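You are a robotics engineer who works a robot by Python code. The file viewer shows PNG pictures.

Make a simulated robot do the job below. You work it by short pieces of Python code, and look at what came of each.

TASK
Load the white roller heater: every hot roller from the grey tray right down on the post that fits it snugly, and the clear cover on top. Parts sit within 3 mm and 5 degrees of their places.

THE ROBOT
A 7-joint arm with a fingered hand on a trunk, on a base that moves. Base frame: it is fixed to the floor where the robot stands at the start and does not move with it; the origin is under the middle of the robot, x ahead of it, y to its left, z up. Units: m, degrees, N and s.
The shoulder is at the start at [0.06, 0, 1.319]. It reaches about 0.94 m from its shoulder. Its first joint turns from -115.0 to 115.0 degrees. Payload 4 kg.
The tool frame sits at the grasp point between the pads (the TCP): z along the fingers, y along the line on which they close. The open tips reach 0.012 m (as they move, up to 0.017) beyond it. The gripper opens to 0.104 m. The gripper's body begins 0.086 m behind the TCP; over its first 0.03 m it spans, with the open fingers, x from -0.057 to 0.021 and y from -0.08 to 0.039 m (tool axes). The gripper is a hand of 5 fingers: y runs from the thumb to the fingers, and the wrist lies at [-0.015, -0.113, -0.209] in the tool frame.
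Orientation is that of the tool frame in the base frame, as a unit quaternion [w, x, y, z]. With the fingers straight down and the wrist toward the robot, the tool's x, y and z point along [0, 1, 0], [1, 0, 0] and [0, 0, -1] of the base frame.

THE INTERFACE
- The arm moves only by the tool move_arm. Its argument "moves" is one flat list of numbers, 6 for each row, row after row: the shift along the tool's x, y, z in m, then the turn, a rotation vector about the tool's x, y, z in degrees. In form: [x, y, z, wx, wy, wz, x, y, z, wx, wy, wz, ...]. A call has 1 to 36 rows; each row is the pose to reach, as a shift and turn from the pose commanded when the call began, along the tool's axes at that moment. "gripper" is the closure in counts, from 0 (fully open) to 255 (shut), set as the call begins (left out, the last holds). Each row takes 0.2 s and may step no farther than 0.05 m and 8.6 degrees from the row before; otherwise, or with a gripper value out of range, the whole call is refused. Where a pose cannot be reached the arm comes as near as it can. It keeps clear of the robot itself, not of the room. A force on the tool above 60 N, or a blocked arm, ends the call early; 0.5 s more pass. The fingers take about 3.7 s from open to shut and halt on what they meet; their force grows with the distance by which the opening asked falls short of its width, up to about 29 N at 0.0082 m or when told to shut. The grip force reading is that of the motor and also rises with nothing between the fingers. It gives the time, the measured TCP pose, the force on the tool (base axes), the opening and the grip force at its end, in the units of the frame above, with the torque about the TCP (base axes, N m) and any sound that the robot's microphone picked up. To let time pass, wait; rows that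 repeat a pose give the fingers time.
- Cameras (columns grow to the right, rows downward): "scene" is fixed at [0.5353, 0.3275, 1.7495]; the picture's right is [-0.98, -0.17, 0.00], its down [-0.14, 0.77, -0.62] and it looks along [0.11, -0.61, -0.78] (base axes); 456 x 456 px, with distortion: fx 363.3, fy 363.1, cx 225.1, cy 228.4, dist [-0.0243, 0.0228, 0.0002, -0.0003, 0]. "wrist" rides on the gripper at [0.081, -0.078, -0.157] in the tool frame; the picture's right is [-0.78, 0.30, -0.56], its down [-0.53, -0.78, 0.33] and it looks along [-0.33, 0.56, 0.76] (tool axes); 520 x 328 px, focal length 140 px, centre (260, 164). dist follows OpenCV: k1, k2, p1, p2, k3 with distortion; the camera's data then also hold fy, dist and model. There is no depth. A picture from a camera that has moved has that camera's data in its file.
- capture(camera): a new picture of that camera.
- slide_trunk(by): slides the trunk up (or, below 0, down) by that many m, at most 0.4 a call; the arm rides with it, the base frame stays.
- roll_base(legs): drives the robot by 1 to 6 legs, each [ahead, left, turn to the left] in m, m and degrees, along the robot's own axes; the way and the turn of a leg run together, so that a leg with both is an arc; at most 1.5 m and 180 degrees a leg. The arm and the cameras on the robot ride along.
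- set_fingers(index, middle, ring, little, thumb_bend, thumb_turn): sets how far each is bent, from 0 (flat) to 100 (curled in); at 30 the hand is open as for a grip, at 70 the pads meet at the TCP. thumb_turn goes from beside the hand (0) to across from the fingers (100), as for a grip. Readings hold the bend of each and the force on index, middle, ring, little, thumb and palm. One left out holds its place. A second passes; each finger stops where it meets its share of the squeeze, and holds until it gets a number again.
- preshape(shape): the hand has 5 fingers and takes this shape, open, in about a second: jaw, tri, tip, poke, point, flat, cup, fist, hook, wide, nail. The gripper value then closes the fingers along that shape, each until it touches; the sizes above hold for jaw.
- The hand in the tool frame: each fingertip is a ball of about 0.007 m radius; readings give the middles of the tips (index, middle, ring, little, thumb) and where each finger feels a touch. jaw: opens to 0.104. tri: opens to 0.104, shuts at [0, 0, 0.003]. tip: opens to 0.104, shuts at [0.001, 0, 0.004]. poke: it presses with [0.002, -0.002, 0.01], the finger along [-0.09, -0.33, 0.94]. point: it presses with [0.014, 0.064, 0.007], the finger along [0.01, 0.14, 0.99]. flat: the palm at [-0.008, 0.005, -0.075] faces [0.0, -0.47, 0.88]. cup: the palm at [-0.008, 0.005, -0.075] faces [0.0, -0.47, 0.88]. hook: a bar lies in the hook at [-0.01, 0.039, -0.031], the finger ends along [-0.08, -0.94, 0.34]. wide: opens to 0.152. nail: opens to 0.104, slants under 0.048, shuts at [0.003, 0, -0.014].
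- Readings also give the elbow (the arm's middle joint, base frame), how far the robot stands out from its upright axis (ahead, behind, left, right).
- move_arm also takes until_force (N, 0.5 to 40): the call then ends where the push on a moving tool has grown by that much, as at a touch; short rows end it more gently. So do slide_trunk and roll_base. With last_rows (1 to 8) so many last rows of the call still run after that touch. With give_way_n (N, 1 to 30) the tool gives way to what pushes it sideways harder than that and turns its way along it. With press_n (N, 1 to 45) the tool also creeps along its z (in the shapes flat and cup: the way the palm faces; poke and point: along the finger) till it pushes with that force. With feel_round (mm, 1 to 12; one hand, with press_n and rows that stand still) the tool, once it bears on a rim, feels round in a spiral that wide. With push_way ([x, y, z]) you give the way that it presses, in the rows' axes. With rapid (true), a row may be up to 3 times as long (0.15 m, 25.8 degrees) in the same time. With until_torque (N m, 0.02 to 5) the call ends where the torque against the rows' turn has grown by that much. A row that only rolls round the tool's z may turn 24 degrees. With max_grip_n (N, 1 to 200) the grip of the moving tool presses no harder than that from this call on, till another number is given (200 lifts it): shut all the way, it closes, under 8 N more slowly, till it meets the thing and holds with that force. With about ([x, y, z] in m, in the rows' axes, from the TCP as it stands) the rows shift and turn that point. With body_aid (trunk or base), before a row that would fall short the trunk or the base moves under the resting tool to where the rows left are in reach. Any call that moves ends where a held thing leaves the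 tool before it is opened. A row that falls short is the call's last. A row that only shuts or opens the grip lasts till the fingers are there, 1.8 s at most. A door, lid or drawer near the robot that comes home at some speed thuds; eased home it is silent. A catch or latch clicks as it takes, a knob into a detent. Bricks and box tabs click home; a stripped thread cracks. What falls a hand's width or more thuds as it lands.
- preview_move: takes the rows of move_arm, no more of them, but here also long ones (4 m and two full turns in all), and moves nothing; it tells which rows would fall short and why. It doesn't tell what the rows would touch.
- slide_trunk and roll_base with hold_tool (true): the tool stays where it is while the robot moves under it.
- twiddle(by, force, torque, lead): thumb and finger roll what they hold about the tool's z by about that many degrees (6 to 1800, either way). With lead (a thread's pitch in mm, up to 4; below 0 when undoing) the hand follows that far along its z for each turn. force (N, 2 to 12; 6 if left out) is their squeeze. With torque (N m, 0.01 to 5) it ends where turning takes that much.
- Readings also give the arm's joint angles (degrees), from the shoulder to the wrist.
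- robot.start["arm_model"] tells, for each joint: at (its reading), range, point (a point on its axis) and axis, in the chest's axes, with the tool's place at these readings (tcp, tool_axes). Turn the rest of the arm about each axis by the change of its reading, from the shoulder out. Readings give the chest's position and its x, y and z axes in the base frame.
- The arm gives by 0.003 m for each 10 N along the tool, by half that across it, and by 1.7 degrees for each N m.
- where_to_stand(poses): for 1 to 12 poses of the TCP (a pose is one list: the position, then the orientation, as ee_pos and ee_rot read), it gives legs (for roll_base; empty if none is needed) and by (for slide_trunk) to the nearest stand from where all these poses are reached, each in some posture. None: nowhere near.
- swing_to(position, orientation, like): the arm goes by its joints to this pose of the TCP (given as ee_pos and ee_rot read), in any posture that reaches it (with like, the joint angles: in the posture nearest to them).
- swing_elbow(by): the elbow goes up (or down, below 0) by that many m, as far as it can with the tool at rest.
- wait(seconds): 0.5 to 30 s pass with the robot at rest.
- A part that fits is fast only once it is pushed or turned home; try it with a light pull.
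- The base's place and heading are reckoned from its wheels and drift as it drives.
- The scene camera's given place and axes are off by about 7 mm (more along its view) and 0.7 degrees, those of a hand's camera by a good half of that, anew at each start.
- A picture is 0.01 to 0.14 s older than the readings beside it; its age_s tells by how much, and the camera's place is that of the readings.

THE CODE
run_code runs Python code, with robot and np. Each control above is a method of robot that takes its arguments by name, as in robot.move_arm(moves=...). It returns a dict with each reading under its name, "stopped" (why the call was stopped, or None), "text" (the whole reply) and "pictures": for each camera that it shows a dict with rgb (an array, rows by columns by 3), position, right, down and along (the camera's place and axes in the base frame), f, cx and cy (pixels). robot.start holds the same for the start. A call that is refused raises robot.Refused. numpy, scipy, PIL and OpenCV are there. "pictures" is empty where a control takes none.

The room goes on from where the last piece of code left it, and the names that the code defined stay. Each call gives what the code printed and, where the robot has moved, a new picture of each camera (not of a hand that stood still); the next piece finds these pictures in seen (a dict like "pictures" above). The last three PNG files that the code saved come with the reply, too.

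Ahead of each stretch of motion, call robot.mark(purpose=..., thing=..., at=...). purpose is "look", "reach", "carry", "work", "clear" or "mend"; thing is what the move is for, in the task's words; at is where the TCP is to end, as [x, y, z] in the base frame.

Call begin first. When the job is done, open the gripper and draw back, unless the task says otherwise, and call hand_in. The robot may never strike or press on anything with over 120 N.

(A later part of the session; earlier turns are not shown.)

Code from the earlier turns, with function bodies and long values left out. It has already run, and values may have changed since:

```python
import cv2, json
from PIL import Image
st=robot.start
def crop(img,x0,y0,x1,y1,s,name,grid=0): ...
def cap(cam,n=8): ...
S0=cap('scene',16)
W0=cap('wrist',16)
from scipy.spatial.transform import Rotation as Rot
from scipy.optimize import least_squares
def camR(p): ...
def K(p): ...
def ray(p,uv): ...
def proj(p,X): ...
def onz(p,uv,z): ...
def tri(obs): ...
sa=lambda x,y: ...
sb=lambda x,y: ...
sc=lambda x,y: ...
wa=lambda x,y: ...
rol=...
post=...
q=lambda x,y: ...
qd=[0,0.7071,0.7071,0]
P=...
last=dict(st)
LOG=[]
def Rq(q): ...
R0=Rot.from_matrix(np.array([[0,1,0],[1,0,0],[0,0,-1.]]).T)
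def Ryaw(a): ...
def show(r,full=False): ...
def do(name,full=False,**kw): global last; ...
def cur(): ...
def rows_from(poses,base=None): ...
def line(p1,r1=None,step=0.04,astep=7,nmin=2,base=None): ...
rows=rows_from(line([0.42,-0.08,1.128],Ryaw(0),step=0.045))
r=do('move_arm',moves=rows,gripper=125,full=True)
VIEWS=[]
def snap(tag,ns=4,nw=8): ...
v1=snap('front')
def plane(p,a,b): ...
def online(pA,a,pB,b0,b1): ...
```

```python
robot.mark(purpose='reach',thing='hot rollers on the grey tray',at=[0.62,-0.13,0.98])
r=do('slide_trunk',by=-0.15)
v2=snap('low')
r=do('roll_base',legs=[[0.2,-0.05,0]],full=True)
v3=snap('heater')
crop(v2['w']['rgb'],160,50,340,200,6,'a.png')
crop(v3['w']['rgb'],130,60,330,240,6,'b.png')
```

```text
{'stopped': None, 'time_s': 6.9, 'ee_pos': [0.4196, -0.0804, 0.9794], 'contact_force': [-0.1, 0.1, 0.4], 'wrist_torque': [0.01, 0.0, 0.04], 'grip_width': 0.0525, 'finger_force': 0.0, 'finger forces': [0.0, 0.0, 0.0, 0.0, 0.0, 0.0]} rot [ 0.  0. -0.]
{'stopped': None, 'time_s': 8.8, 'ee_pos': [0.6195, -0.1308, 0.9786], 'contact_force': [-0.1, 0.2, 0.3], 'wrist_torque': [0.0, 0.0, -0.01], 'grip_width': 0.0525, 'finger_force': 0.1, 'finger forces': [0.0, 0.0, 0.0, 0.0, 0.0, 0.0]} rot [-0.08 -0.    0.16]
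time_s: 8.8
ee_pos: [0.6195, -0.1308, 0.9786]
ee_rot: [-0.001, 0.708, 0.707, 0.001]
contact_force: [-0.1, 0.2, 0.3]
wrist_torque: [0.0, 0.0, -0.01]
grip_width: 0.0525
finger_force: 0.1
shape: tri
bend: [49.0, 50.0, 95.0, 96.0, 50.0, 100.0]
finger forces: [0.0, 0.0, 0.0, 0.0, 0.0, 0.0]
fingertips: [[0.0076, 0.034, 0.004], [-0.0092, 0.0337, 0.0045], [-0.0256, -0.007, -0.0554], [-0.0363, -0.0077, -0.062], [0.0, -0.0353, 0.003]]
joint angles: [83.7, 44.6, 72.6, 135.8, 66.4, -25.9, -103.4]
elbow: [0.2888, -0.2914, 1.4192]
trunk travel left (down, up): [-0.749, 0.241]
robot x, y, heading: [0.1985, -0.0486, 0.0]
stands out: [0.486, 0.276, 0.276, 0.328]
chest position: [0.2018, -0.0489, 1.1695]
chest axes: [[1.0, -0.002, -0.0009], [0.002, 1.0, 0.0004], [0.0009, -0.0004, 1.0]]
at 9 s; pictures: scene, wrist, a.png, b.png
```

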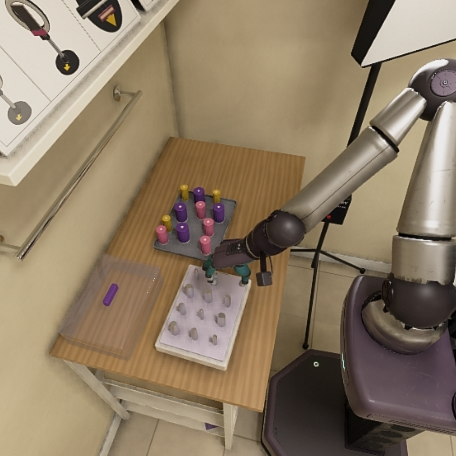

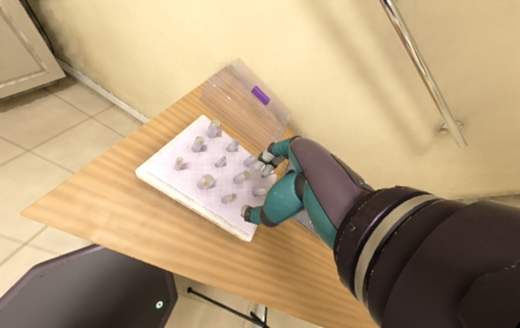

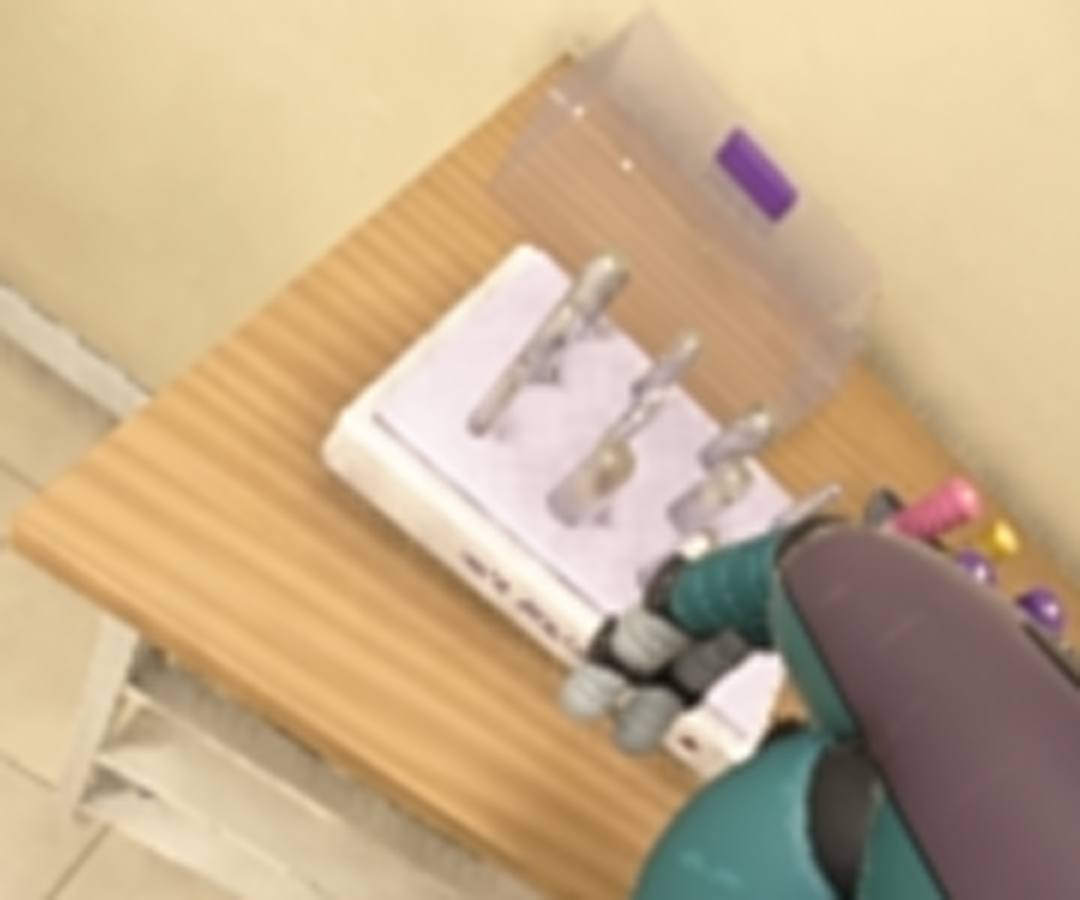

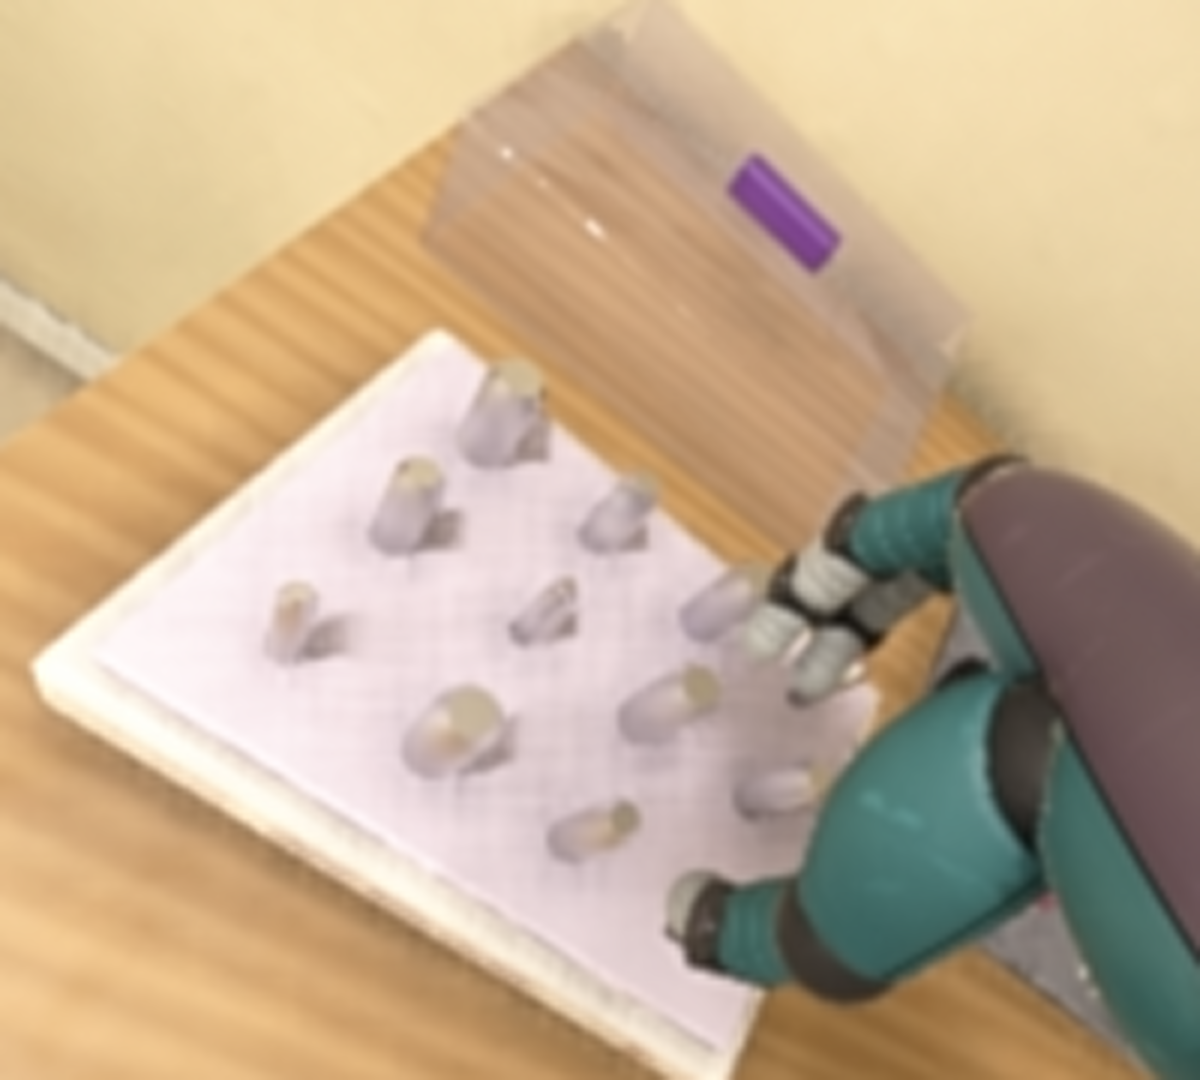

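```python
robot.mark(purpose='reach',thing='pink hot roller',at=[0.714,-0.319,0.86])
rows=rows_from(line([0.714,-0.319,0.925],Ryaw(-7),step=0.045))
print(robot.preview_move(moves=rows)['text'])
r=do('move_arm',moves=rows,full=True)
v4=snap('hoverP4')
crop(v4['w']['rgb'],90,60,350,280,4.5,'a.png')
crop(v4['s']['rgb'],140,160,280,280,8,'b.png')
```

```text
every row is in reach
fingertips at the last pose, as now bent (base frame): [[0.749, -0.315, 0.921], [0.747, -0.331, 0.921], [0.704, -0.342, 0.98], [0.702, -0.353, 0.987], [0.68, -0.314, 0.922]]
{'stopped': None, 'time_s': 11.3, 'ee_pos': [0.7142, -0.3185, 0.9255], 'contact_force': [-0.8, -0.4, 0.2], 'wrist_torque': [0.03, -0.05, -0.03], 'grip_width': 0.0525, 'finger_force': 0.0, 'finger forces': [0.0, 0.0, 0.0, 0.0, 0.0, 0.0]} rot [-6.65  0.17 -0.15]
time_s: 11.3
ee_pos: [0.7142, -0.3185, 0.9255]
ee_rot: [0.0, 0.747, 0.665, -0.002]
contact_force: [-0.8, -0.4, 0.2]
wrist_torque: [0.03, -0.05, -0.03]
grip_width: 0.0525
finger_force: 0.0
shape: tri
bend: [49.0, 50.0, 95.0, 96.0, 50.0, 100.0]
finger forces: [0.0, 0.0, 0.0, 0.0, 0.0, 0.0]
fingertips: [[0.0076, 0.034, 0.004], [-0.0092, 0.0337, 0.0045], [-0.0256, -0.007, -0.0554], [-0.0363, -0.0077, -0.062], [0.0, -0.0353, 0.003]]
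joint angles: [76.9, 57.5, 52.0, 103.4, 97.1, -15.8, -148.5]
elbow: [0.3284, -0.3365, 1.3565]
joints allow a turn about the tool's z of: [0.0, 0.0]
trunk travel left (down, up): [-0.749, 0.241]
robot x, y, heading: [0.1987, -0.0487, 0.0]
stands out: [0.58, 0.276, 0.276, 0.36]
chest position: [0.2022, -0.0502, 1.1682]
chest axes: [[1.0, -0.002, -0.001], [0.002, 1.0, 0.0008], [0.001, -0.0008, 1.0]]
at 11 s; pictures: scene, wrist, a.png, b.png
```

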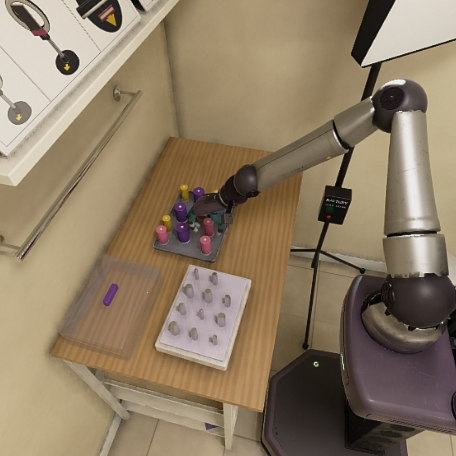

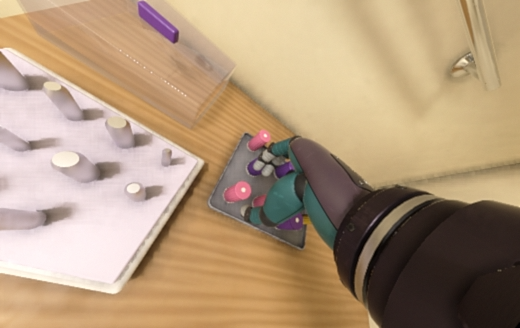

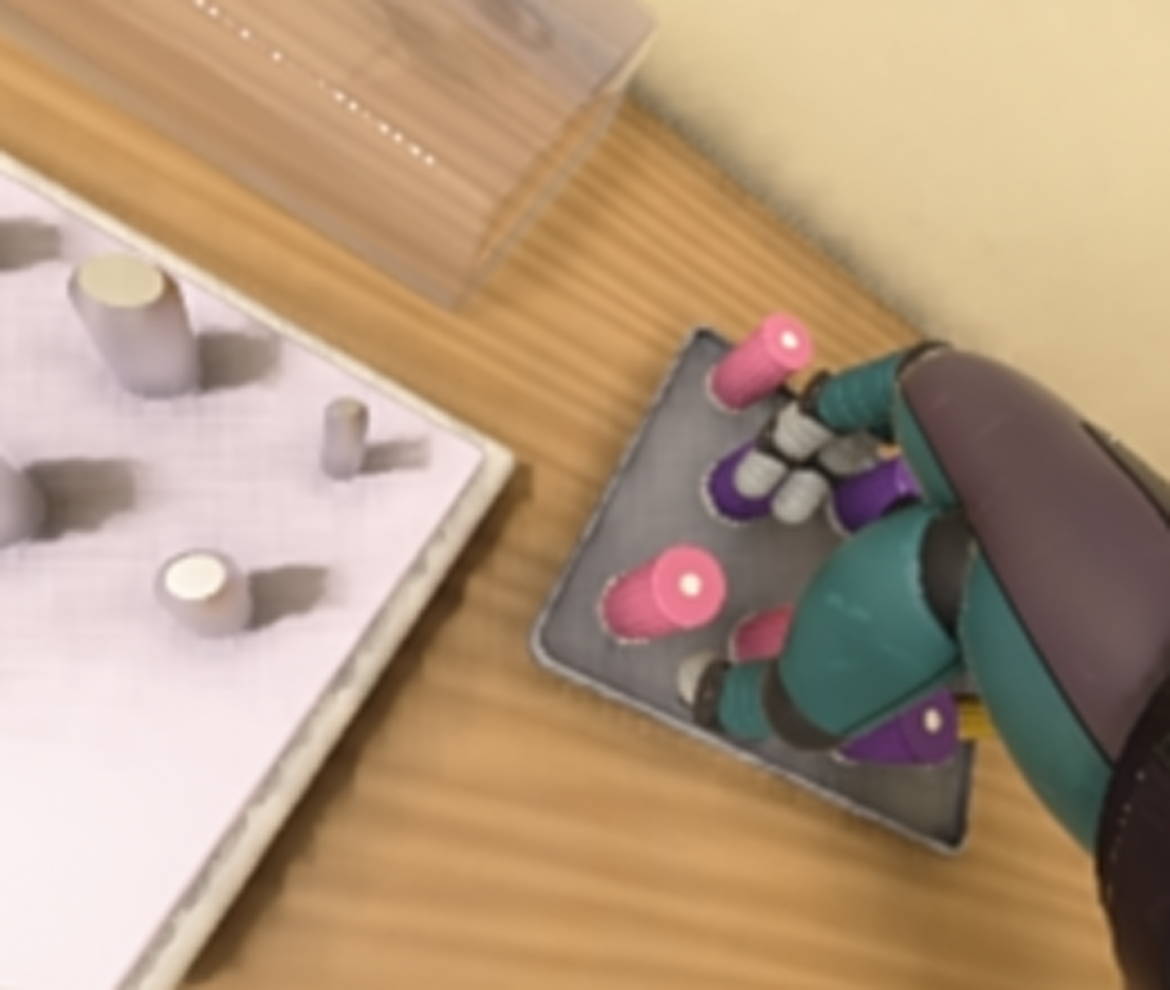

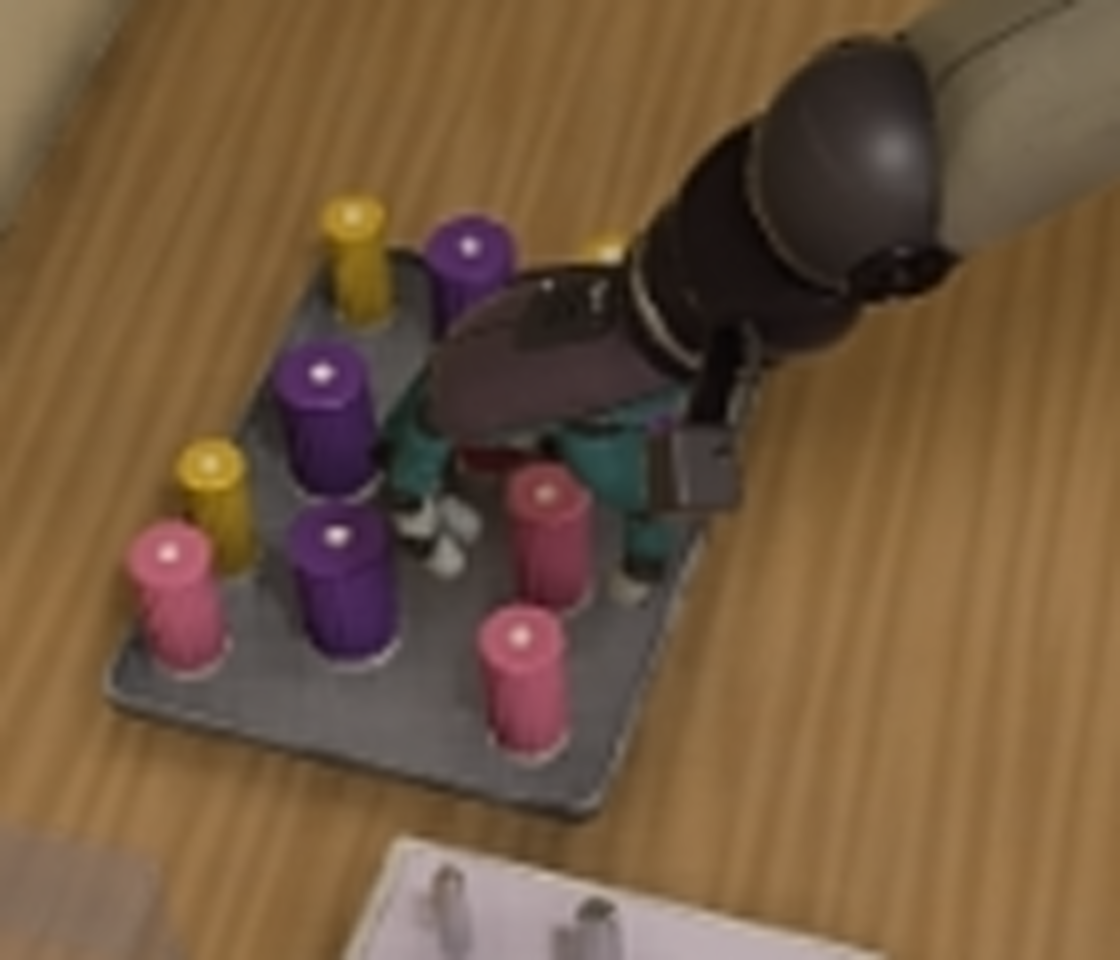

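```python
crop(v4['w']['rgb'],0,40,210,300,5,'a.png')
crop(v3['w']['rgb'],165,110,285,215,10,'b.png')
def tips(v):
    r=v['r']; return np.array(r['ee_pos'])+Rq(r['ee_rot']).apply(np.array(r['fingertips']))
tiles=[]
for v in VIEWS:
    uv=proj(v['s'],tips(v)); c=((uv[0]+uv[4])/2).astype(int); x0,y0=c[0]-40,c[1]-28
    im=cv2.resize(v['s']['rgb'][y0:y0+45,x0:x0+80],None,fx=8,fy=8,interpolation=cv2.INTER_CUBIC).clip(0,255).astype(np.uint8)
    for a in uv[[0,1,4]]: cv2.circle(im,(int((a[0]-x0)*8),int((a[1]-y0)*8)),3,(255,0,0),-1)
    tiles.append(im); print(v['tag'],x0,y0)
v=v4; uv=proj(v['w'],tips(v)); x0,y0=215,155
im=cv2.resize(v['w']['rgb'][y0:y0+72,x0:x0+128],None,fx=5,fy=5,interpolation=cv2.INTER_CUBIC).clip(0,255).astype(np.uint8)
for a in uv[[0,1,4]]: cv2.circle(im,(int((a[0]-x0)*5),int((a[1]-y0)*5)),3,(255,0,0),-1)
tiles.append(im)
Image.fromarray(np.vstack([np.hstack(tiles[i:i+2]) for i in (0,2,4)])).save('c.png')
for v in VIEWS:
    Rt=Rq(v['r']['ee_rot']); print(Rt.inv().apply(v['w']['position']-np.array(v['r']['ee_pos'])),(Rt.inv()*Rot.from_matrix(camR(v['w']))).as_rotvec(degrees=True))
```

```text
start 357 154
front 277 246
low 264 279
heater 183 248
hoverP4 163 198
[ 0.0801 -0.0792 -0.157 ] [-38.4713  38.6297 143.6395]
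[ 0.0804 -0.0784 -0.155 ] [-38.5841  38.4647 143.5991]
[ 0.0814 -0.0793 -0.1554] [-38.6335  38.5077 143.577 ]
[ 0.0816 -0.0785 -0.1556] [-38.752   38.4775 143.5759]
[ 0.0806 -0.078  -0.1568] [-38.6184  38.6044 143.6394]
at 11 s; pictures: a.png, b.png, c.png
```

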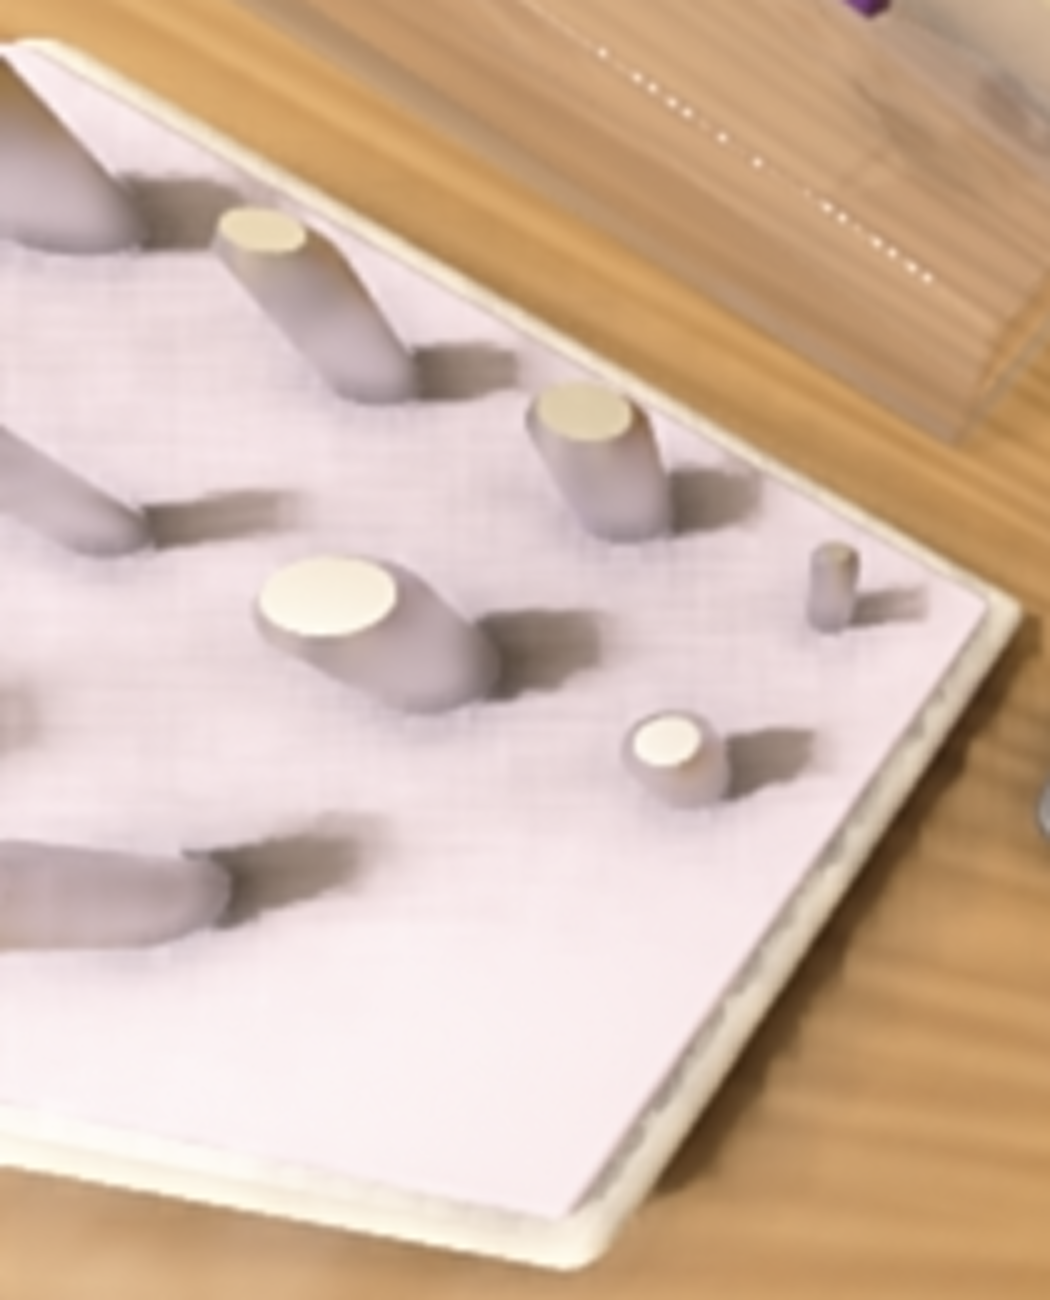

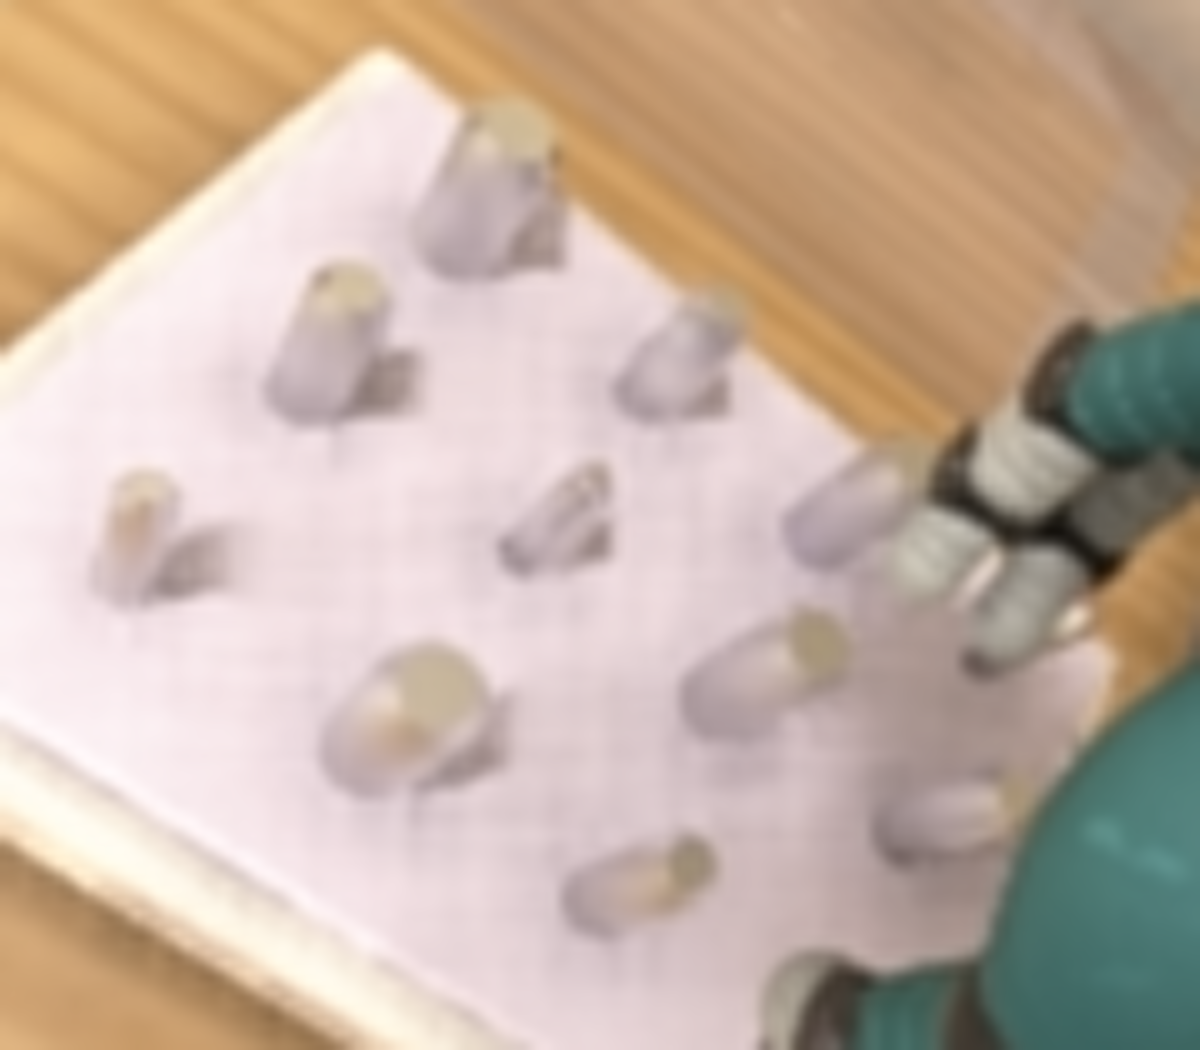

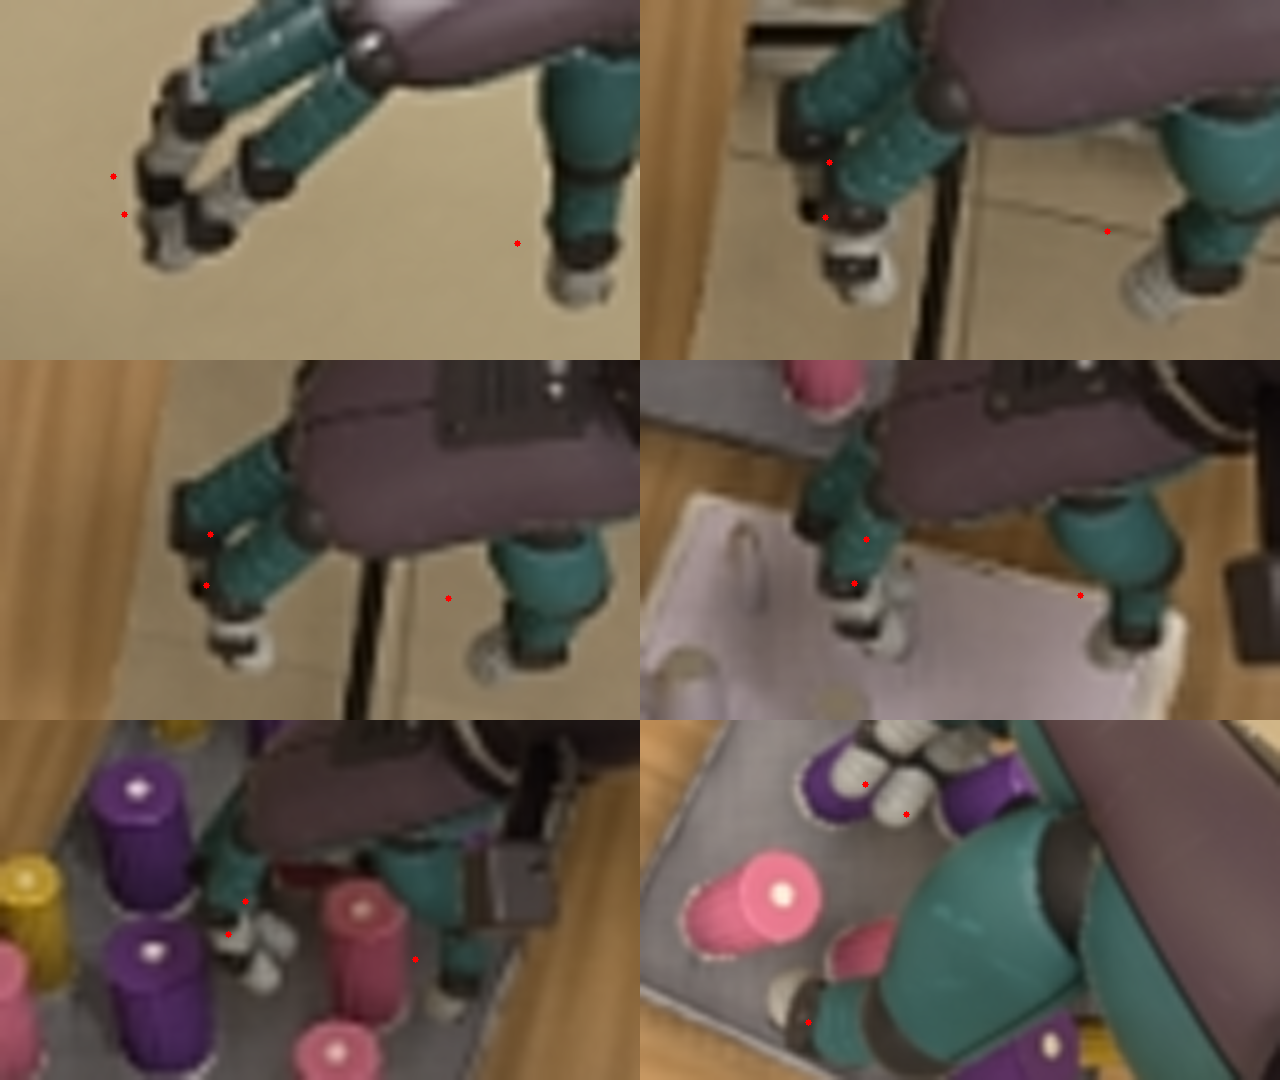

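```python
def dot(img,uv,rad=2.5):
    g=img.min(2); u=np.array(uv,float)
    for it in range(6):
        x0,y0=int(u[0]-rad-2),int(u[1]-rad-2); n=int(2*rad+5)
        P=g[y0:y0+n,x0:x0+n]; yy,xx=np.mgrid[y0:y0+n,x0:x0+n]+0.5
        d=np.hypot(xx-u[0],yy-u[1]); m=np.clip(rad+0.5-d,0,1)
        bg=np.median(P[(d>rad-0.5)&(d<rad+0.6)]); pk=P[d<rad].max()
        w=np.clip(P-(bg+0.25*(pk-bg)),0,None)*m
        u=np.array([(w*xx).sum(),(w*yy).sum()])/w.sum()
    return u
CP=np.mean([Rq(v['r']['ee_rot']).inv().apply(v['w']['position']-np.array(v['r']['ee_pos'])) for v in VIEWS],0)
CP=np.array([0.081,-0.0783,-0.1567])
CR=Rot.concatenate([Rq(v['r']['ee_rot']).inv()*Rot.from_matrix(camR(v['w'])) for v in VIEWS]).mean()
def toolpose(v):
    p1=np.array(v['r']['ee_pos']);r1=Rq(v['r']['ee_rot'])
    r2=Rot.from_matrix(camR(v['w']))*CR.inv(); p2=v['w']['position']-r2.apply(CP)
    return (p1+p2)/2,Rot.concatenate([r1,r2]).mean()
OBS=[] # (view index or 's', name, uv, sigma)
for k,(a,b) in rol.items():
    OBS.append(('s',k,dot(S0['rgb'],sa(*a),2.2),0.15)); OBS.append((0,k,np.array(wa(*b)),0.4))
for k,(a,b) in post.items():
    OBS.append(('s','t'+k,np.array(sb(*a)),0.35)); OBS.append((0,'t'+k,np.array(wa(*b)),0.7))
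f4=lambda x,y:np.array((90+x/4.5,60+y/4.5)); g4=lambda x,y:np.array((x/5,40+y/5)); g3=lambda x,y:np.array((165+x/10,110+y/10)); f3=lambda x,y:np.array((130+x/6,60+y/6)); f2=lambda x,y:np.array((160+x/6,50+y/6))
for k,a in {'P4':(691,584),'P3':(789,340),'V3':(932,719)}.items(): OBS.append((4,k,dot(v4['w']['rgb'],f4(*a),3.3),0.15))
for k,a in {'f':(262,230),'c':(585,411),'d':(327,596),'b':(667,741),'a':(838,557)}.items(): OBS.append((4,'t'+k,g4(*a),0.3 if k!='a' else 0.6))
for k,a in {'i':(517,127),'j':(351,287),'h':(442,685),'d':(819,645),'e':(692,862),'k':(149,489)}.items(): OBS.append((3,'t'+k,g3(*a),0.3 if k!='k' else 0.5))
for k,a in {'P3':(968,493),'Y3':(1006,536),'V2':(1052,609)}.items(): OBS.append((2,k,f2(*a),0.5))
for k,a in {'h':(616,458),'i':(611,266)}.items(): OBS.append((2,'t'+k,f2(*a),0.6))
# plate corners: pc0 far/right(+x,-y) pc1 near/right pc2 near/left pc3 far/left
OBS+= [(4,'pc0',g4(990,600),0.5),(4,'pc1',g4(565,1220),0.6),(3,'pc2',f3(92,655),0.6),(3,'pc1',f3(720,1050),0.7),('s','pc2',np.array(sb(622,849)),0.5),('s','pc3',np.array(sb(115,691)),0.5),(2,'pc2',f2(372,412),0.6)]
OBS+= [('s','T0',np.array(q(628,985)),0.8),(0,'T0',np.array(q(252,149)),0.8),(1,'T0',np.array(q(386,386)),0.8),(2,'T0',f2(8,522),0.7),(3,'T0',np.array((20.5,211.5)),1.0)]
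OBS+= [('s','T1',np.array(sc(33,905)),0.8),(2,'T1',f2(568,52),0.7),(1,'T1',np.array(q(578,202)),0.8)]
OBS+= [('s','H',np.array(sc(524,437)),0.5),(0,'H',np.array(wa(608,213)),0.5),(1,'H',np.array(q(633,250)),0.6),(2,'H',f2(757,175),0.5),(3,'H',f3(784,213),0.6)]
OBS+= [('s','F',np.array(q(733,832)),0.7),(0,'F',np.array(q(443,510)),0.7),(1,'F',np.array(q(497,605)),0.7)]
TIPS=[(0,4,(357+580/8,154+278/8)),(1,4,(277+(1153-640)/8,246+290/8)),(2,4,(264+493/8,279+(662-360)/8)),(3,4,(183+(1113-640)/8,248+(645-360)/8)),(4,4,(163+446/8,198+(1002-720)/8)),
(1,0,(277+(870-640)/8,246+280/8)),(2,0,(264+250/8,279+(650-360)/8)),(3,0,(183+(886-640)/8,248+(638-360)/8)),(4,0,(163+262/8,198+(974-720)/8)),(4,1,(163+279/8,198+(940-720)/8))]
WT=[(0,(215+215/5,155+57/5)),(1,(215+256/5,155+85/5)),(4,(215+156/5,155+282/5))]
GRID={'a':(1,-1.5),'b':(0,-1.5),'c':(1,-.5),'d':(0,-.5),'e':(-1,-.5),'f':(1,.5),'g':(0,.5),'h':(-1,.5),'i':(1,1.5),'j':(0,1.5),'k':(-1,1.5)}
par={'sc':np.zeros(6),'wc':np.zeros(6),'odo':np.zeros(3),'ff':np.zeros(2),'heat':np.array([0.67,-0.105,-7,0.054,0.056,0.89]),'plate':np.array([0.085,0.118,0.84]),'rz':np.array([0.866])}
for k in list(rol)+['T0','T1','H','F']:
    X=tri([(S0 if o[0]=='s' else VIEWS[o[0]]['w'],o[2]) for o in OBS if o[1]==k])[0]; par[k]=X[:2] if k in rol else X
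def mk(p,pos,M,df=0):
    d={k:x for k,x in p.items() if k in('f','cx','cy','fy','dist','rgb')}; d['f']=d['f']*(1+df)
    if 'fy' in d: d['fy']=d['fy']*(1+df)
    d.update(position=pos,right=M[:,0],down=M[:,1],along=M[:,2]); return d
def rv(a): return Rot.from_rotvec(np.array(a),degrees=True)
def scam(P): return mk(S0,S0['position']+P['sc'][:3],rv(P['sc'][3:]).as_matrix()@camR(S0),P['ff'][0])
def tpose(P,i):
    v=VIEWS[i]
    if 'tp' not in v: v['tp']=toolpose(v)
    p,r=v['tp']; e=P.get('v%d'%i,np.zeros(6)); p=p+e[:3]; r=rv(e[3:])*r
    if i<3:
        o=rv([0,0,P['odo'][2]]); c=np.array([0.2,-0.05,0]); p=o.apply(p-c)+c+np.r_[P['odo'][:2],0]; r=o*r
    return p,r
def wcam(P,i=None,pose=None):
    p,r=pose or tpose(P,i)
    return mk(VIEWS[i if i is not None else -1]['w'],p+r.apply(CP+P['wc'][:3]),(r*rv(P['wc'][3:])*CR).as_matrix(),P['ff'][1])
def hpt(P,x,y,z):
    h=P['heat'];a=np.radians(h[2]); return np.array([h[0]+np.cos(a)*x-np.sin(a)*y,h[1]+np.sin(a)*x+np.cos(a)*y,z])
def point(P,n):
    if n in rol: return np.r_[P[n],P['rz']]
    if n in P: return P[n]
    if n[0]=='t': g=GRID[n[1]];h=P['heat']; return hpt(P,g[0]*h[3],g[1]*h[4],h[5])
    if n[:2]=='pc': s=[(1,-1),(-1,-1),(-1,1),(1,1)][int(n[2])]; return hpt(P,s[0]*P['plate'][0],s[1]*P['plate'][1],P['plate'][2])
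EXTRA=[]
def resid(P,verbose=False):
    ids=sorted({o[0] for o in OBS if o[0]!='s'})
    C={i:wcam(P,i) for i in ids}; C['s']=scam(P); R=[]
    for c in C:
        oo=[o for o in OBS if o[0]==c]
        e=proj(C[c],np.array([point(P,o[1]) for o in oo]))-np.array([o[2] for o in oo])
        R+=list((e/np.array([o[3] for o in oo])[:,None]).ravel())
        if verbose: print(c,' '.join('%s(%.1f,%.1f)'%(o[1],*x) for o,x in zip(oo,e)))
    for i,k,uv in TIPS:
        p,r=tpose(P,i); e=proj(C['s'],p+r.apply(VIEWS[i]['r']['fingertips'][k]))[0]-uv; R+=list(e/0.7)
        if verbose: print('tip',i,k,e.round(1),end=';')
    c0=wcam(P,4,pose=(np.zeros(3),Rot.identity()))
    for k,uv in WT:
        e=proj(c0,np.array(v4['r']['fingertips'][k]))[0]-uv; R+=list(e/1.0)
        if verbose: print('wtip',k,e.round(1),end=';')
    R+=list(P['sc']/[.008,.008,.008,.7,.7,.7])+list(P['wc']/[.003,.003,.003,.4,.4,.4])+list(P['odo']/[.003,.003,.3])+list(P['ff']/0.004)
    for i in ids: R+=list(P['v%d'%i]/[.0004,.0004,.0004,.08,.08,.08])
    for f in EXTRA: R+=list(f(P))
    return np.array(R)
def solve(verbose=True):
    global par,sig
    for o in OBS:
        if o[0]!='s': par.setdefault('v%d'%o[0],np.zeros(6))
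    ks=list(par); idx=np.cumsum([0]+[len(par[k]) for k in ks]); un=lambda x:{k:x[idx[i]:idx[i+1]] for i,k in enumerate(ks)}
    s=least_squares(lambda x:resid(un(x)),np.concatenate([par[k] for k in ks]),loss='soft_l1',f_scale=2,x_scale='jac',max_nfev=15)
    par=un(s.x); sig=un(np.sqrt(np.diag(np.linalg.pinv(s.jac.T@s.jac))))
    if verbose: resid(par,True); print()
    print('cost',s.cost,len(s.fun),len(s.x))
    for k in ks:
        if k[0]!='v' and (verbose or k in('wc','heat','rz')): print(k,par[k],'+-',sig[k])
solve()
```

```text
0 Y1(-0.5,-0.4) V1(-0.5,-0.1) Y2(-0.3,-0.2) V2(-0.2,-0.0) P1(-0.4,-0.4) V3(-0.5,-1.4) Y3(-0.1,-0.5) P2(-0.2,-0.3) V4(0.2,-0.4) P3(-0.3,-0.2) P4(0.2,-0.3) ta(0.2,0.2) tb(0.9,0.1) tc(0.5,0.7) td(0.6,0.6) te(0.8,0.0) tf(0.9,0.2) tg(0.9,0.1) th(0.6,0.8) ti(0.5,1.0) tj(0.8,0.1) tk(0.8,0.2) T0(0.4,0.8) H(0.1,0.2) F(-0.9,0.2)
1 T0(-0.3,-1.0) T1(-0.4,-0.4) H(0.4,0.2) F(-0.8,-0.0)
2 P3(0.1,0.4) Y3(0.2,-0.1) V2(-0.2,-0.2) th(1.2,-0.4) ti(1.3,-0.9) pc2(1.1,0.6) T0(0.0,-0.2) T1(0.1,0.3) H(0.1,0.0)
3 ti(0.0,0.2) tj(0.5,-0.0) th(-0.5,0.2) td(-0.3,-0.2) te(-0.1,0.1) tk(0.0,-0.2) pc2(-0.5,0.2) pc1(0.5,0.2) T0(-0.2,0.9) H(0.2,-0.2)
4 P4(-0.1,0.1) P3(-0.0,-0.1) V3(0.0,0.2) tf(-0.2,-0.1) tc(-0.0,0.0) td(0.2,0.1) tb(-0.1,0.3) ta(-0.1,-0.8) pc0(0.3,0.8) pc1(-0.3,-0.2)
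s Y1(0.1,-0.0) V1(0.1,-0.0) Y2(0.1,-0.0) V2(0.1,-0.0) P1(0.1,-0.0) V3(-0.9,0.1) Y3(0.1,0.0) P2(0.1,0.0) V4(0.1,0.0) P3(0.3,0.1) P4(-0.2,-0.2) ta(-0.4,0.0) tb(-0.6,0.0) tc(-0.1,0.6) td(-0.3,0.5) te(-0.0,-0.0) tf(-0.1,0.4) tg(-0.1,-0.0) th(0.0,0.4) ti(-0.0,0.8) tj(-0.1,0.6) tk(-0.0,0.1) pc2(0.3,-0.6) pc3(0.0,0.5) T0(-0.3,0.2) T1(-0.0,-0.0) H(0.1,0.5) F(-0.4,-0.9)
tip 0 4 [-2.2 -0.1];tip 1 4 [-0.3 -0.8];tip 2 4 [-0.6 -1.7];tip 3 4 [-0.5 -1.4];tip 4 4 [-0.8 -1.7];tip 1 0 [-0.6 -1.2];tip 2 0 [-0.9 -1.8];tip 3 0 [-0.7 -2. ];tip 4 0 [-1.3 -1.3];tip 4 1 [-1.4 -1.2];wtip 0 [ 3.4 -1. ];wtip 1 [ 3.3 -0.7];wtip 4 [ 4.3 -0.1];
cost 132.16328985685325 245 91
sc [ 0.0039 -0.0016  0.0068 -0.1853 -0.1869  0.0948] +- [0.0039 0.0043 0.0053 0.1922 0.2056 0.2063]
wc [ 0.0004 -0.0046 -0.0007  0.0909 -0.0055  0.0192] +- [0.0014 0.0012 0.0018 0.1355 0.1464 0.1769]
odo [-0.0027  0.0029  0.0409] +- [0.0016 0.0016 0.1446]
ff [ 0.0125 -0.0061] +- [0.0064 0.0034]
heat [ 0.6733 -0.1076 -6.1161  0.0537  0.0559  0.8918] +- [0.0016 0.0013 0.2082 0.0003 0.0002 0.002 ]
plate [0.0851 0.1192 0.8404] +- [0.0005 0.0005 0.0024]
rz [0.8668] +- [0.0022]
Y1 [ 0.8359 -0.5277] +- [0.0025 0.0021]
V1 [ 0.7824 -0.5176] +- [0.0024 0.002 ]
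Y2 [ 0.7234 -0.5231] +- [0.0023 0.002 ]
V2 [ 0.8258 -0.4371] +- [0.0023 0.0018]
P1 [ 0.7633 -0.458 ] +- [0.0022 0.0018]
V3 [ 0.7057 -0.457 ] +- [0.002  0.0018]
Y3 [ 0.8577 -0.3824] +- [0.0023 0.0018]
P2 [ 0.7232 -0.3905] +- [0.002  0.0017]
V4 [ 0.7986 -0.3559] +- [0.0021 0.0017]
P3 [ 0.8604 -0.336 ] +- [0.0022 0.0016]
P4 [ 0.7193 -0.3208] +- [0.0018 0.0015]
T0 [0.492  0.1059 0.7888] +- [0.002 0.002 0.003]
T1 [1.0615 0.0669 0.794 ] +- [0.0046 0.0025 0.0047]
H [ 0.921  -0.08    0.8904] +- [0.0027 0.0018 0.0027]
F [ 0.279  -0.3972  0.0081] +- [0.0045 0.0072 0.0196]
at 11 s; pictures: none, as the robot has not moved
```

```python
for v in VIEWS: print({k:x for k,x in v['s'].items() if k not in('rgb','r')})
for v in VIEWS: print({k:x for k,x in v['w'].items() if k in('f','cx','cy','dist','age_s')})
solve(False);solve(False);solve()
```

```text
{'position': array([0.5353, 0.3275, 1.7495]), 'right': array([-0.9847, -0.1744,  0.    ]), 'down': array([-0.1366,  0.7716, -0.6212]), 'along': array([ 0.1083, -0.6117, -0.7836]), 'f': 363.3, 'cx': 225.1, 'cy': 228.4, 'fy': 363.1, 'dist': array([-0.0243,  0.0228,  0.0002, -0.0003,  0.    ]), 'model': 'radial', 'age_s': 0.097, 'std': np.float32(0.7295499)}
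{'position': array([0.5353, 0.3275, 1.7495]), 'right': array([-0.9847, -0.1744,  0.    ]), 'down': array([-0.1366,  0.7716, -0.6212]), 'along': array([ 0.1083, -0.6117, -0.7836]), 'f': 363.3, 'cx': 225.1, 'cy': 228.4, 'fy': 363.1, 'dist': array([-0.0243,  0.0228,  0.0002, -0.0003,  0.    ]), 'model': 'radial', 'age_s': 0.091, 'std': np.float32(0.60339135)}
{'position': array([0.5353, 0.3275, 1.7495]), 'right': array([-0.9847, -0.1744,  0.    ]), 'down': array([-0.1366,  0.7716, -0.6212]), 'along': array([ 0.1083, -0.6117, -0.7836]), 'f': 363.3, 'cx': 225.1, 'cy': 228.4, 'fy': 363.1, 'dist': array([-0.0243,  0.0228,  0.0002, -0.0003,  0.    ]), 'model': 'radial', 'age_s': 0.116, 'std': np.float32(0.6026933)}
{'position': array([0.5353, 0.3275, 1.7495]), 'right': array([-0.9847, -0.1744,  0.    ]), 'down': array([-0.1366,  0.7716, -0.6212]), 'along': array([ 0.1083, -0.6117, -0.7836]), 'f': 363.3, 'cx': 225.1, 'cy': 228.4, 'fy': 363.1, 'dist': array([-0.0243,  0.0228,  0.0002, -0.0003,  0.    ]), 'model': 'radial', 'age_s': 0.101, 'std': np.float32(0.60284466)}
{'position': array([0.5353, 0.3275, 1.7495]), 'right': array([-0.9847, -0.1744,  0.    ]), 'down': array([-0.1366,  0.7716, -0.6212]), 'along': array([ 0.1083, -0.6117, -0.7836]), 'f': 363.3, 'cx': 225.1, 'cy': 228.4, 'fy': 363.1, 'dist': array([-0.0243,  0.0228,  0.0002, -0.0003,  0.    ]), 'model': 'radial', 'age_s': 0.1, 'std': np.float32(0.6040854)}
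{'f': 140.2, 'cx': 260.0, 'cy': 164.0, 'age_s': 0.034}
{'f': 140.2, 'cx': 260.0, 'cy': 164.0, 'age_s': 0.027}
{'f': 140.2, 'cx': 260.0, 'cy': 164.0, 'age_s': 0.053}
{'f': 140.2, 'cx': 260.0, 'cy': 164.0, 'age_s': 0.037}
{'f': 140.2, 'cx': 260.0, 'cy': 164.0, 'age_s': 0.036}
cost 32.08949330646061 245 91
wc [-0.0038 -0.0023 -0.0033  0.0841  0.0978  0.0521] +- [0.0012 0.001  0.0017 0.1202 0.1393 0.1332]
heat [ 0.6785 -0.1123 -6.1743  0.0538  0.0558  0.8939] +- [0.0008 0.0011 0.1491 0.0002 0.0002 0.0018]
rz [0.8632] +- [0.002]
cost 32.089493306453676 245 91
wc [-0.0038 -0.0023 -0.0033  0.0841  0.0978  0.0521] +- [0.0012 0.001  0.0017 0.1202 0.1393 0.1332]
heat [ 0.6785 -0.1123 -6.1743  0.0538  0.0558  0.8939] +- [0.0008 0.0011 0.1491 0.0002 0.0002 0.0018]
rz [0.8632] +- [0.002]
0 Y1(-0.2,-0.1) V1(-0.1,0.2) Y2(0.1,0.2) V2(-0.0,0.3) P1(-0.1,-0.0) V3(-0.2,-0.5) Y3(0.0,-0.2) P2(-0.0,0.2) V4(0.3,0.0) P3(-0.2,0.1) P4(0.0,0.3) ta(-0.2,-0.2) tb(0.5,-0.3) tc(0.1,0.2) td(0.1,0.2) te(0.2,-0.3) tf(0.3,-0.3) tg(0.3,-0.3) th(-0.1,0.5) ti(-0.1,0.5) tj(0.1,-0.3) tk(0.0,-0.1) T0(-0.2,0.1) H(-0.2,-0.0) F(-0.0,0.1)
1 T0(-0.6,-0.8) T1(-0.8,-0.4) H(0.1,0.2) F(-0.4,-0.1)
2 P3(-0.2,0.6) Y3(0.0,0.1) V2(-0.3,-0.1) th(0.8,-0.4) ti(0.9,-1.1) pc2(0.4,0.5) T0(-0.1,-0.3) T1(-0.2,0.2) H(-0.1,-0.1)
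3 ti(0.0,0.2) tj(0.5,-0.1) th(-0.4,0.1) td(-0.2,-0.3) te(-0.1,0.0) tk(0.1,-0.2) pc2(-0.4,0.1) pc1(0.7,0.3) T0(0.5,1.0) H(0.2,0.0)
4 P4(0.0,-0.1) P3(0.0,-0.1) V3(0.0,0.1) tf(-0.1,0.1) tc(-0.1,0.0) td(0.3,0.0) tb(-0.1,0.2) ta(-0.3,-0.9) pc0(0.2,0.7) pc1(-0.3,-0.2)
s Y1(0.0,-0.0) V1(-0.0,0.0) Y2(-0.0,0.0) V2(-0.0,-0.0) P1(0.0,-0.0) V3(-0.1,-0.0) Y3(0.0,-0.0) P2(-0.0,0.0) V4(0.0,0.0) P3(0.0,0.0) P4(0.1,0.0) ta(-0.0,-0.3) tb(-0.2,-0.2) tc(0.1,0.2) td(-0.0,0.2) te(0.3,-0.3) tf(-0.0,0.0) tg(-0.0,-0.3) th(0.1,0.2) ti(-0.2,0.4) tj(-0.2,0.3) tk(-0.1,-0.0) pc2(0.3,-0.6) pc3(-0.1,0.2) T0(-0.1,-0.2) T1(-0.1,-0.5) H(-0.0,-0.0) F(-0.1,-0.2)
tip 0 4 [0.  0.6];tip 1 4 [0.3 0.1];tip 2 4 [ 0.2 -0.1];tip 3 4 [0.6 0.2];tip 4 4 [ 0.4 -0.2];tip 1 0 [-0.4 -0.4];tip 2 0 [-0.4 -0.3];tip 3 0 [ 0.2 -0.5];tip 4 0 [-0.1  0.1];tip 4 1 [-0.2  0.2];wtip 0 [-0.  -0.7];wtip 1 [-0.  -0.3];wtip 4 [0.1 0.7];
cost 32.08949330644849 245 91
sc [ 0.0017 -0.0082 -0.0057 -0.5507 -0.6284  0.4359] +- [0.003  0.0032 0.0039 0.1754 0.1809 0.138 ]
wc [-0.0038 -0.0023 -0.0033  0.0841  0.0978  0.0521] +- [0.0012 0.001  0.0017 0.1202 0.1393 0.1332]
odo [ 0.0017  0.0017 -0.0335] +- [0.0011 0.0014 0.1267]
ff [ 0.0029 -0.0018] +- [0.0039 0.0028]
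heat [ 0.6785 -0.1123 -6.1743  0.0538  0.0558  0.8939] +- [0.0008 0.0011 0.1491 0.0002 0.0002 0.0018]
plate [0.0851 0.1193 0.8429] +- [0.0005 0.0005 0.0022]
rz [0.8632] +- [0.002]
Y1 [ 0.8473 -0.5384] +- [0.0014 0.0018]
V1 [ 0.7931 -0.5281] +- [0.0013 0.0018]
Y2 [ 0.7336 -0.5335] +- [0.0012 0.0017]
V2 [ 0.8364 -0.4466] +- [0.0013 0.0016]
P1 [ 0.7734 -0.4677] +- [0.0012 0.0016]
V3 [ 0.7122 -0.4674] +- [0.001  0.0016]
Y3 [ 0.8681 -0.3913] +- [0.0013 0.0016]
P2 [ 0.7325 -0.3993] +- [0.0011 0.0015]
V4 [ 0.8081 -0.3644] +- [0.0012 0.0015]
P3 [ 0.8708 -0.3442] +- [0.0013 0.0014]
P4 [ 0.7266 -0.3283] +- [0.0009 0.0012]
T0 [0.4977 0.0996 0.7947] +- [0.0014 0.0016 0.0028]
T1 [1.0682 0.0617 0.794 ] +- [0.0043 0.0023 0.0045]
H [ 0.9279 -0.0856  0.8905] +- [0.0022 0.0016 0.0025]
F [ 0.2894 -0.4064  0.0029] +- [0.0036 0.0064 0.0184]
at 11 s; pictures: none, as the robot has not moved
```

```python
def circ(c,r,ax=(0,0,1),n=40):
    ax=np.array(ax,float);ax/=np.linalg.norm(ax);u=np.cross(ax,[0,1,0.01]);u/=np.linalg.norm(u);w=np.cross(ax,u)
    t=np.linspace(0,2*np.pi,n); return np.array(c)+r*(np.outer(np.cos(t),u)+np.outer(np.sin(t),w))
def overlay(C,curves,box,s,name=None,col=(0,255,0),gain=1):
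    x0,y0,x1,y1=box
    im=(cv2.resize(np.ascontiguousarray(C['rgb'][y0:y1,x0:x1]).astype(np.float32),None,fx=s,fy=s,interpolation=cv2.INTER_CUBIC)*gain).clip(0,255).astype(np.uint8)
    for X in curves:
        if ((X-C['position'])@C['along']).min()<0.02: continue
        uv=(proj(C,X)-[x0,y0])*s; cv2.polylines(im,[np.round((uv-0.5)*16).astype(np.int32)],False,col,1,cv2.LINE_AA,4)
    if name: Image.fromarray(im).save(name)
    return im
SIZE={'a':'Y','b':'P','c':'V','d':'V','e':'P','f':'P','g':'Y','h':'V','i':'V','j':'P','k':'Y'}
RR={'Y':0.0125,'P':0.015,'V':0.018}; PR={'Y':0.0055,'P':0.008,'V':0.0105}; RH=0.063
def model(P,rs=None):
    cv=[]
    for k in (rol if rs is None else rs):
        t=point(P,k); cv+=[circ(t,RR[k[0]]),circ(t-[0,0,RH],RR[k[0]])]
    for k in post:
        t=point(P,'t'+k); r=PR[SIZE[k]]; cv+=[circ(t,r-0.0025),circ(t-[0,0,0.005],r),circ(np.r_[t[:2],P['plate'][2]],r)]
    cv.append(np.array([point(P,'pc%d'%(i%4)) for i in range(5)]))
    return cv
overlay(wcam(par,4),model(par),(30,70,310,240),5,'a.png')
overlay(scam(par),model(par),(145,178,255,360),7,'b.png')
overlay(wcam(par,3),model(par),(165,110,285,215),10,'c.png');
```

```text
at 11 s; pictures: a.png, b.png, c.png
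```

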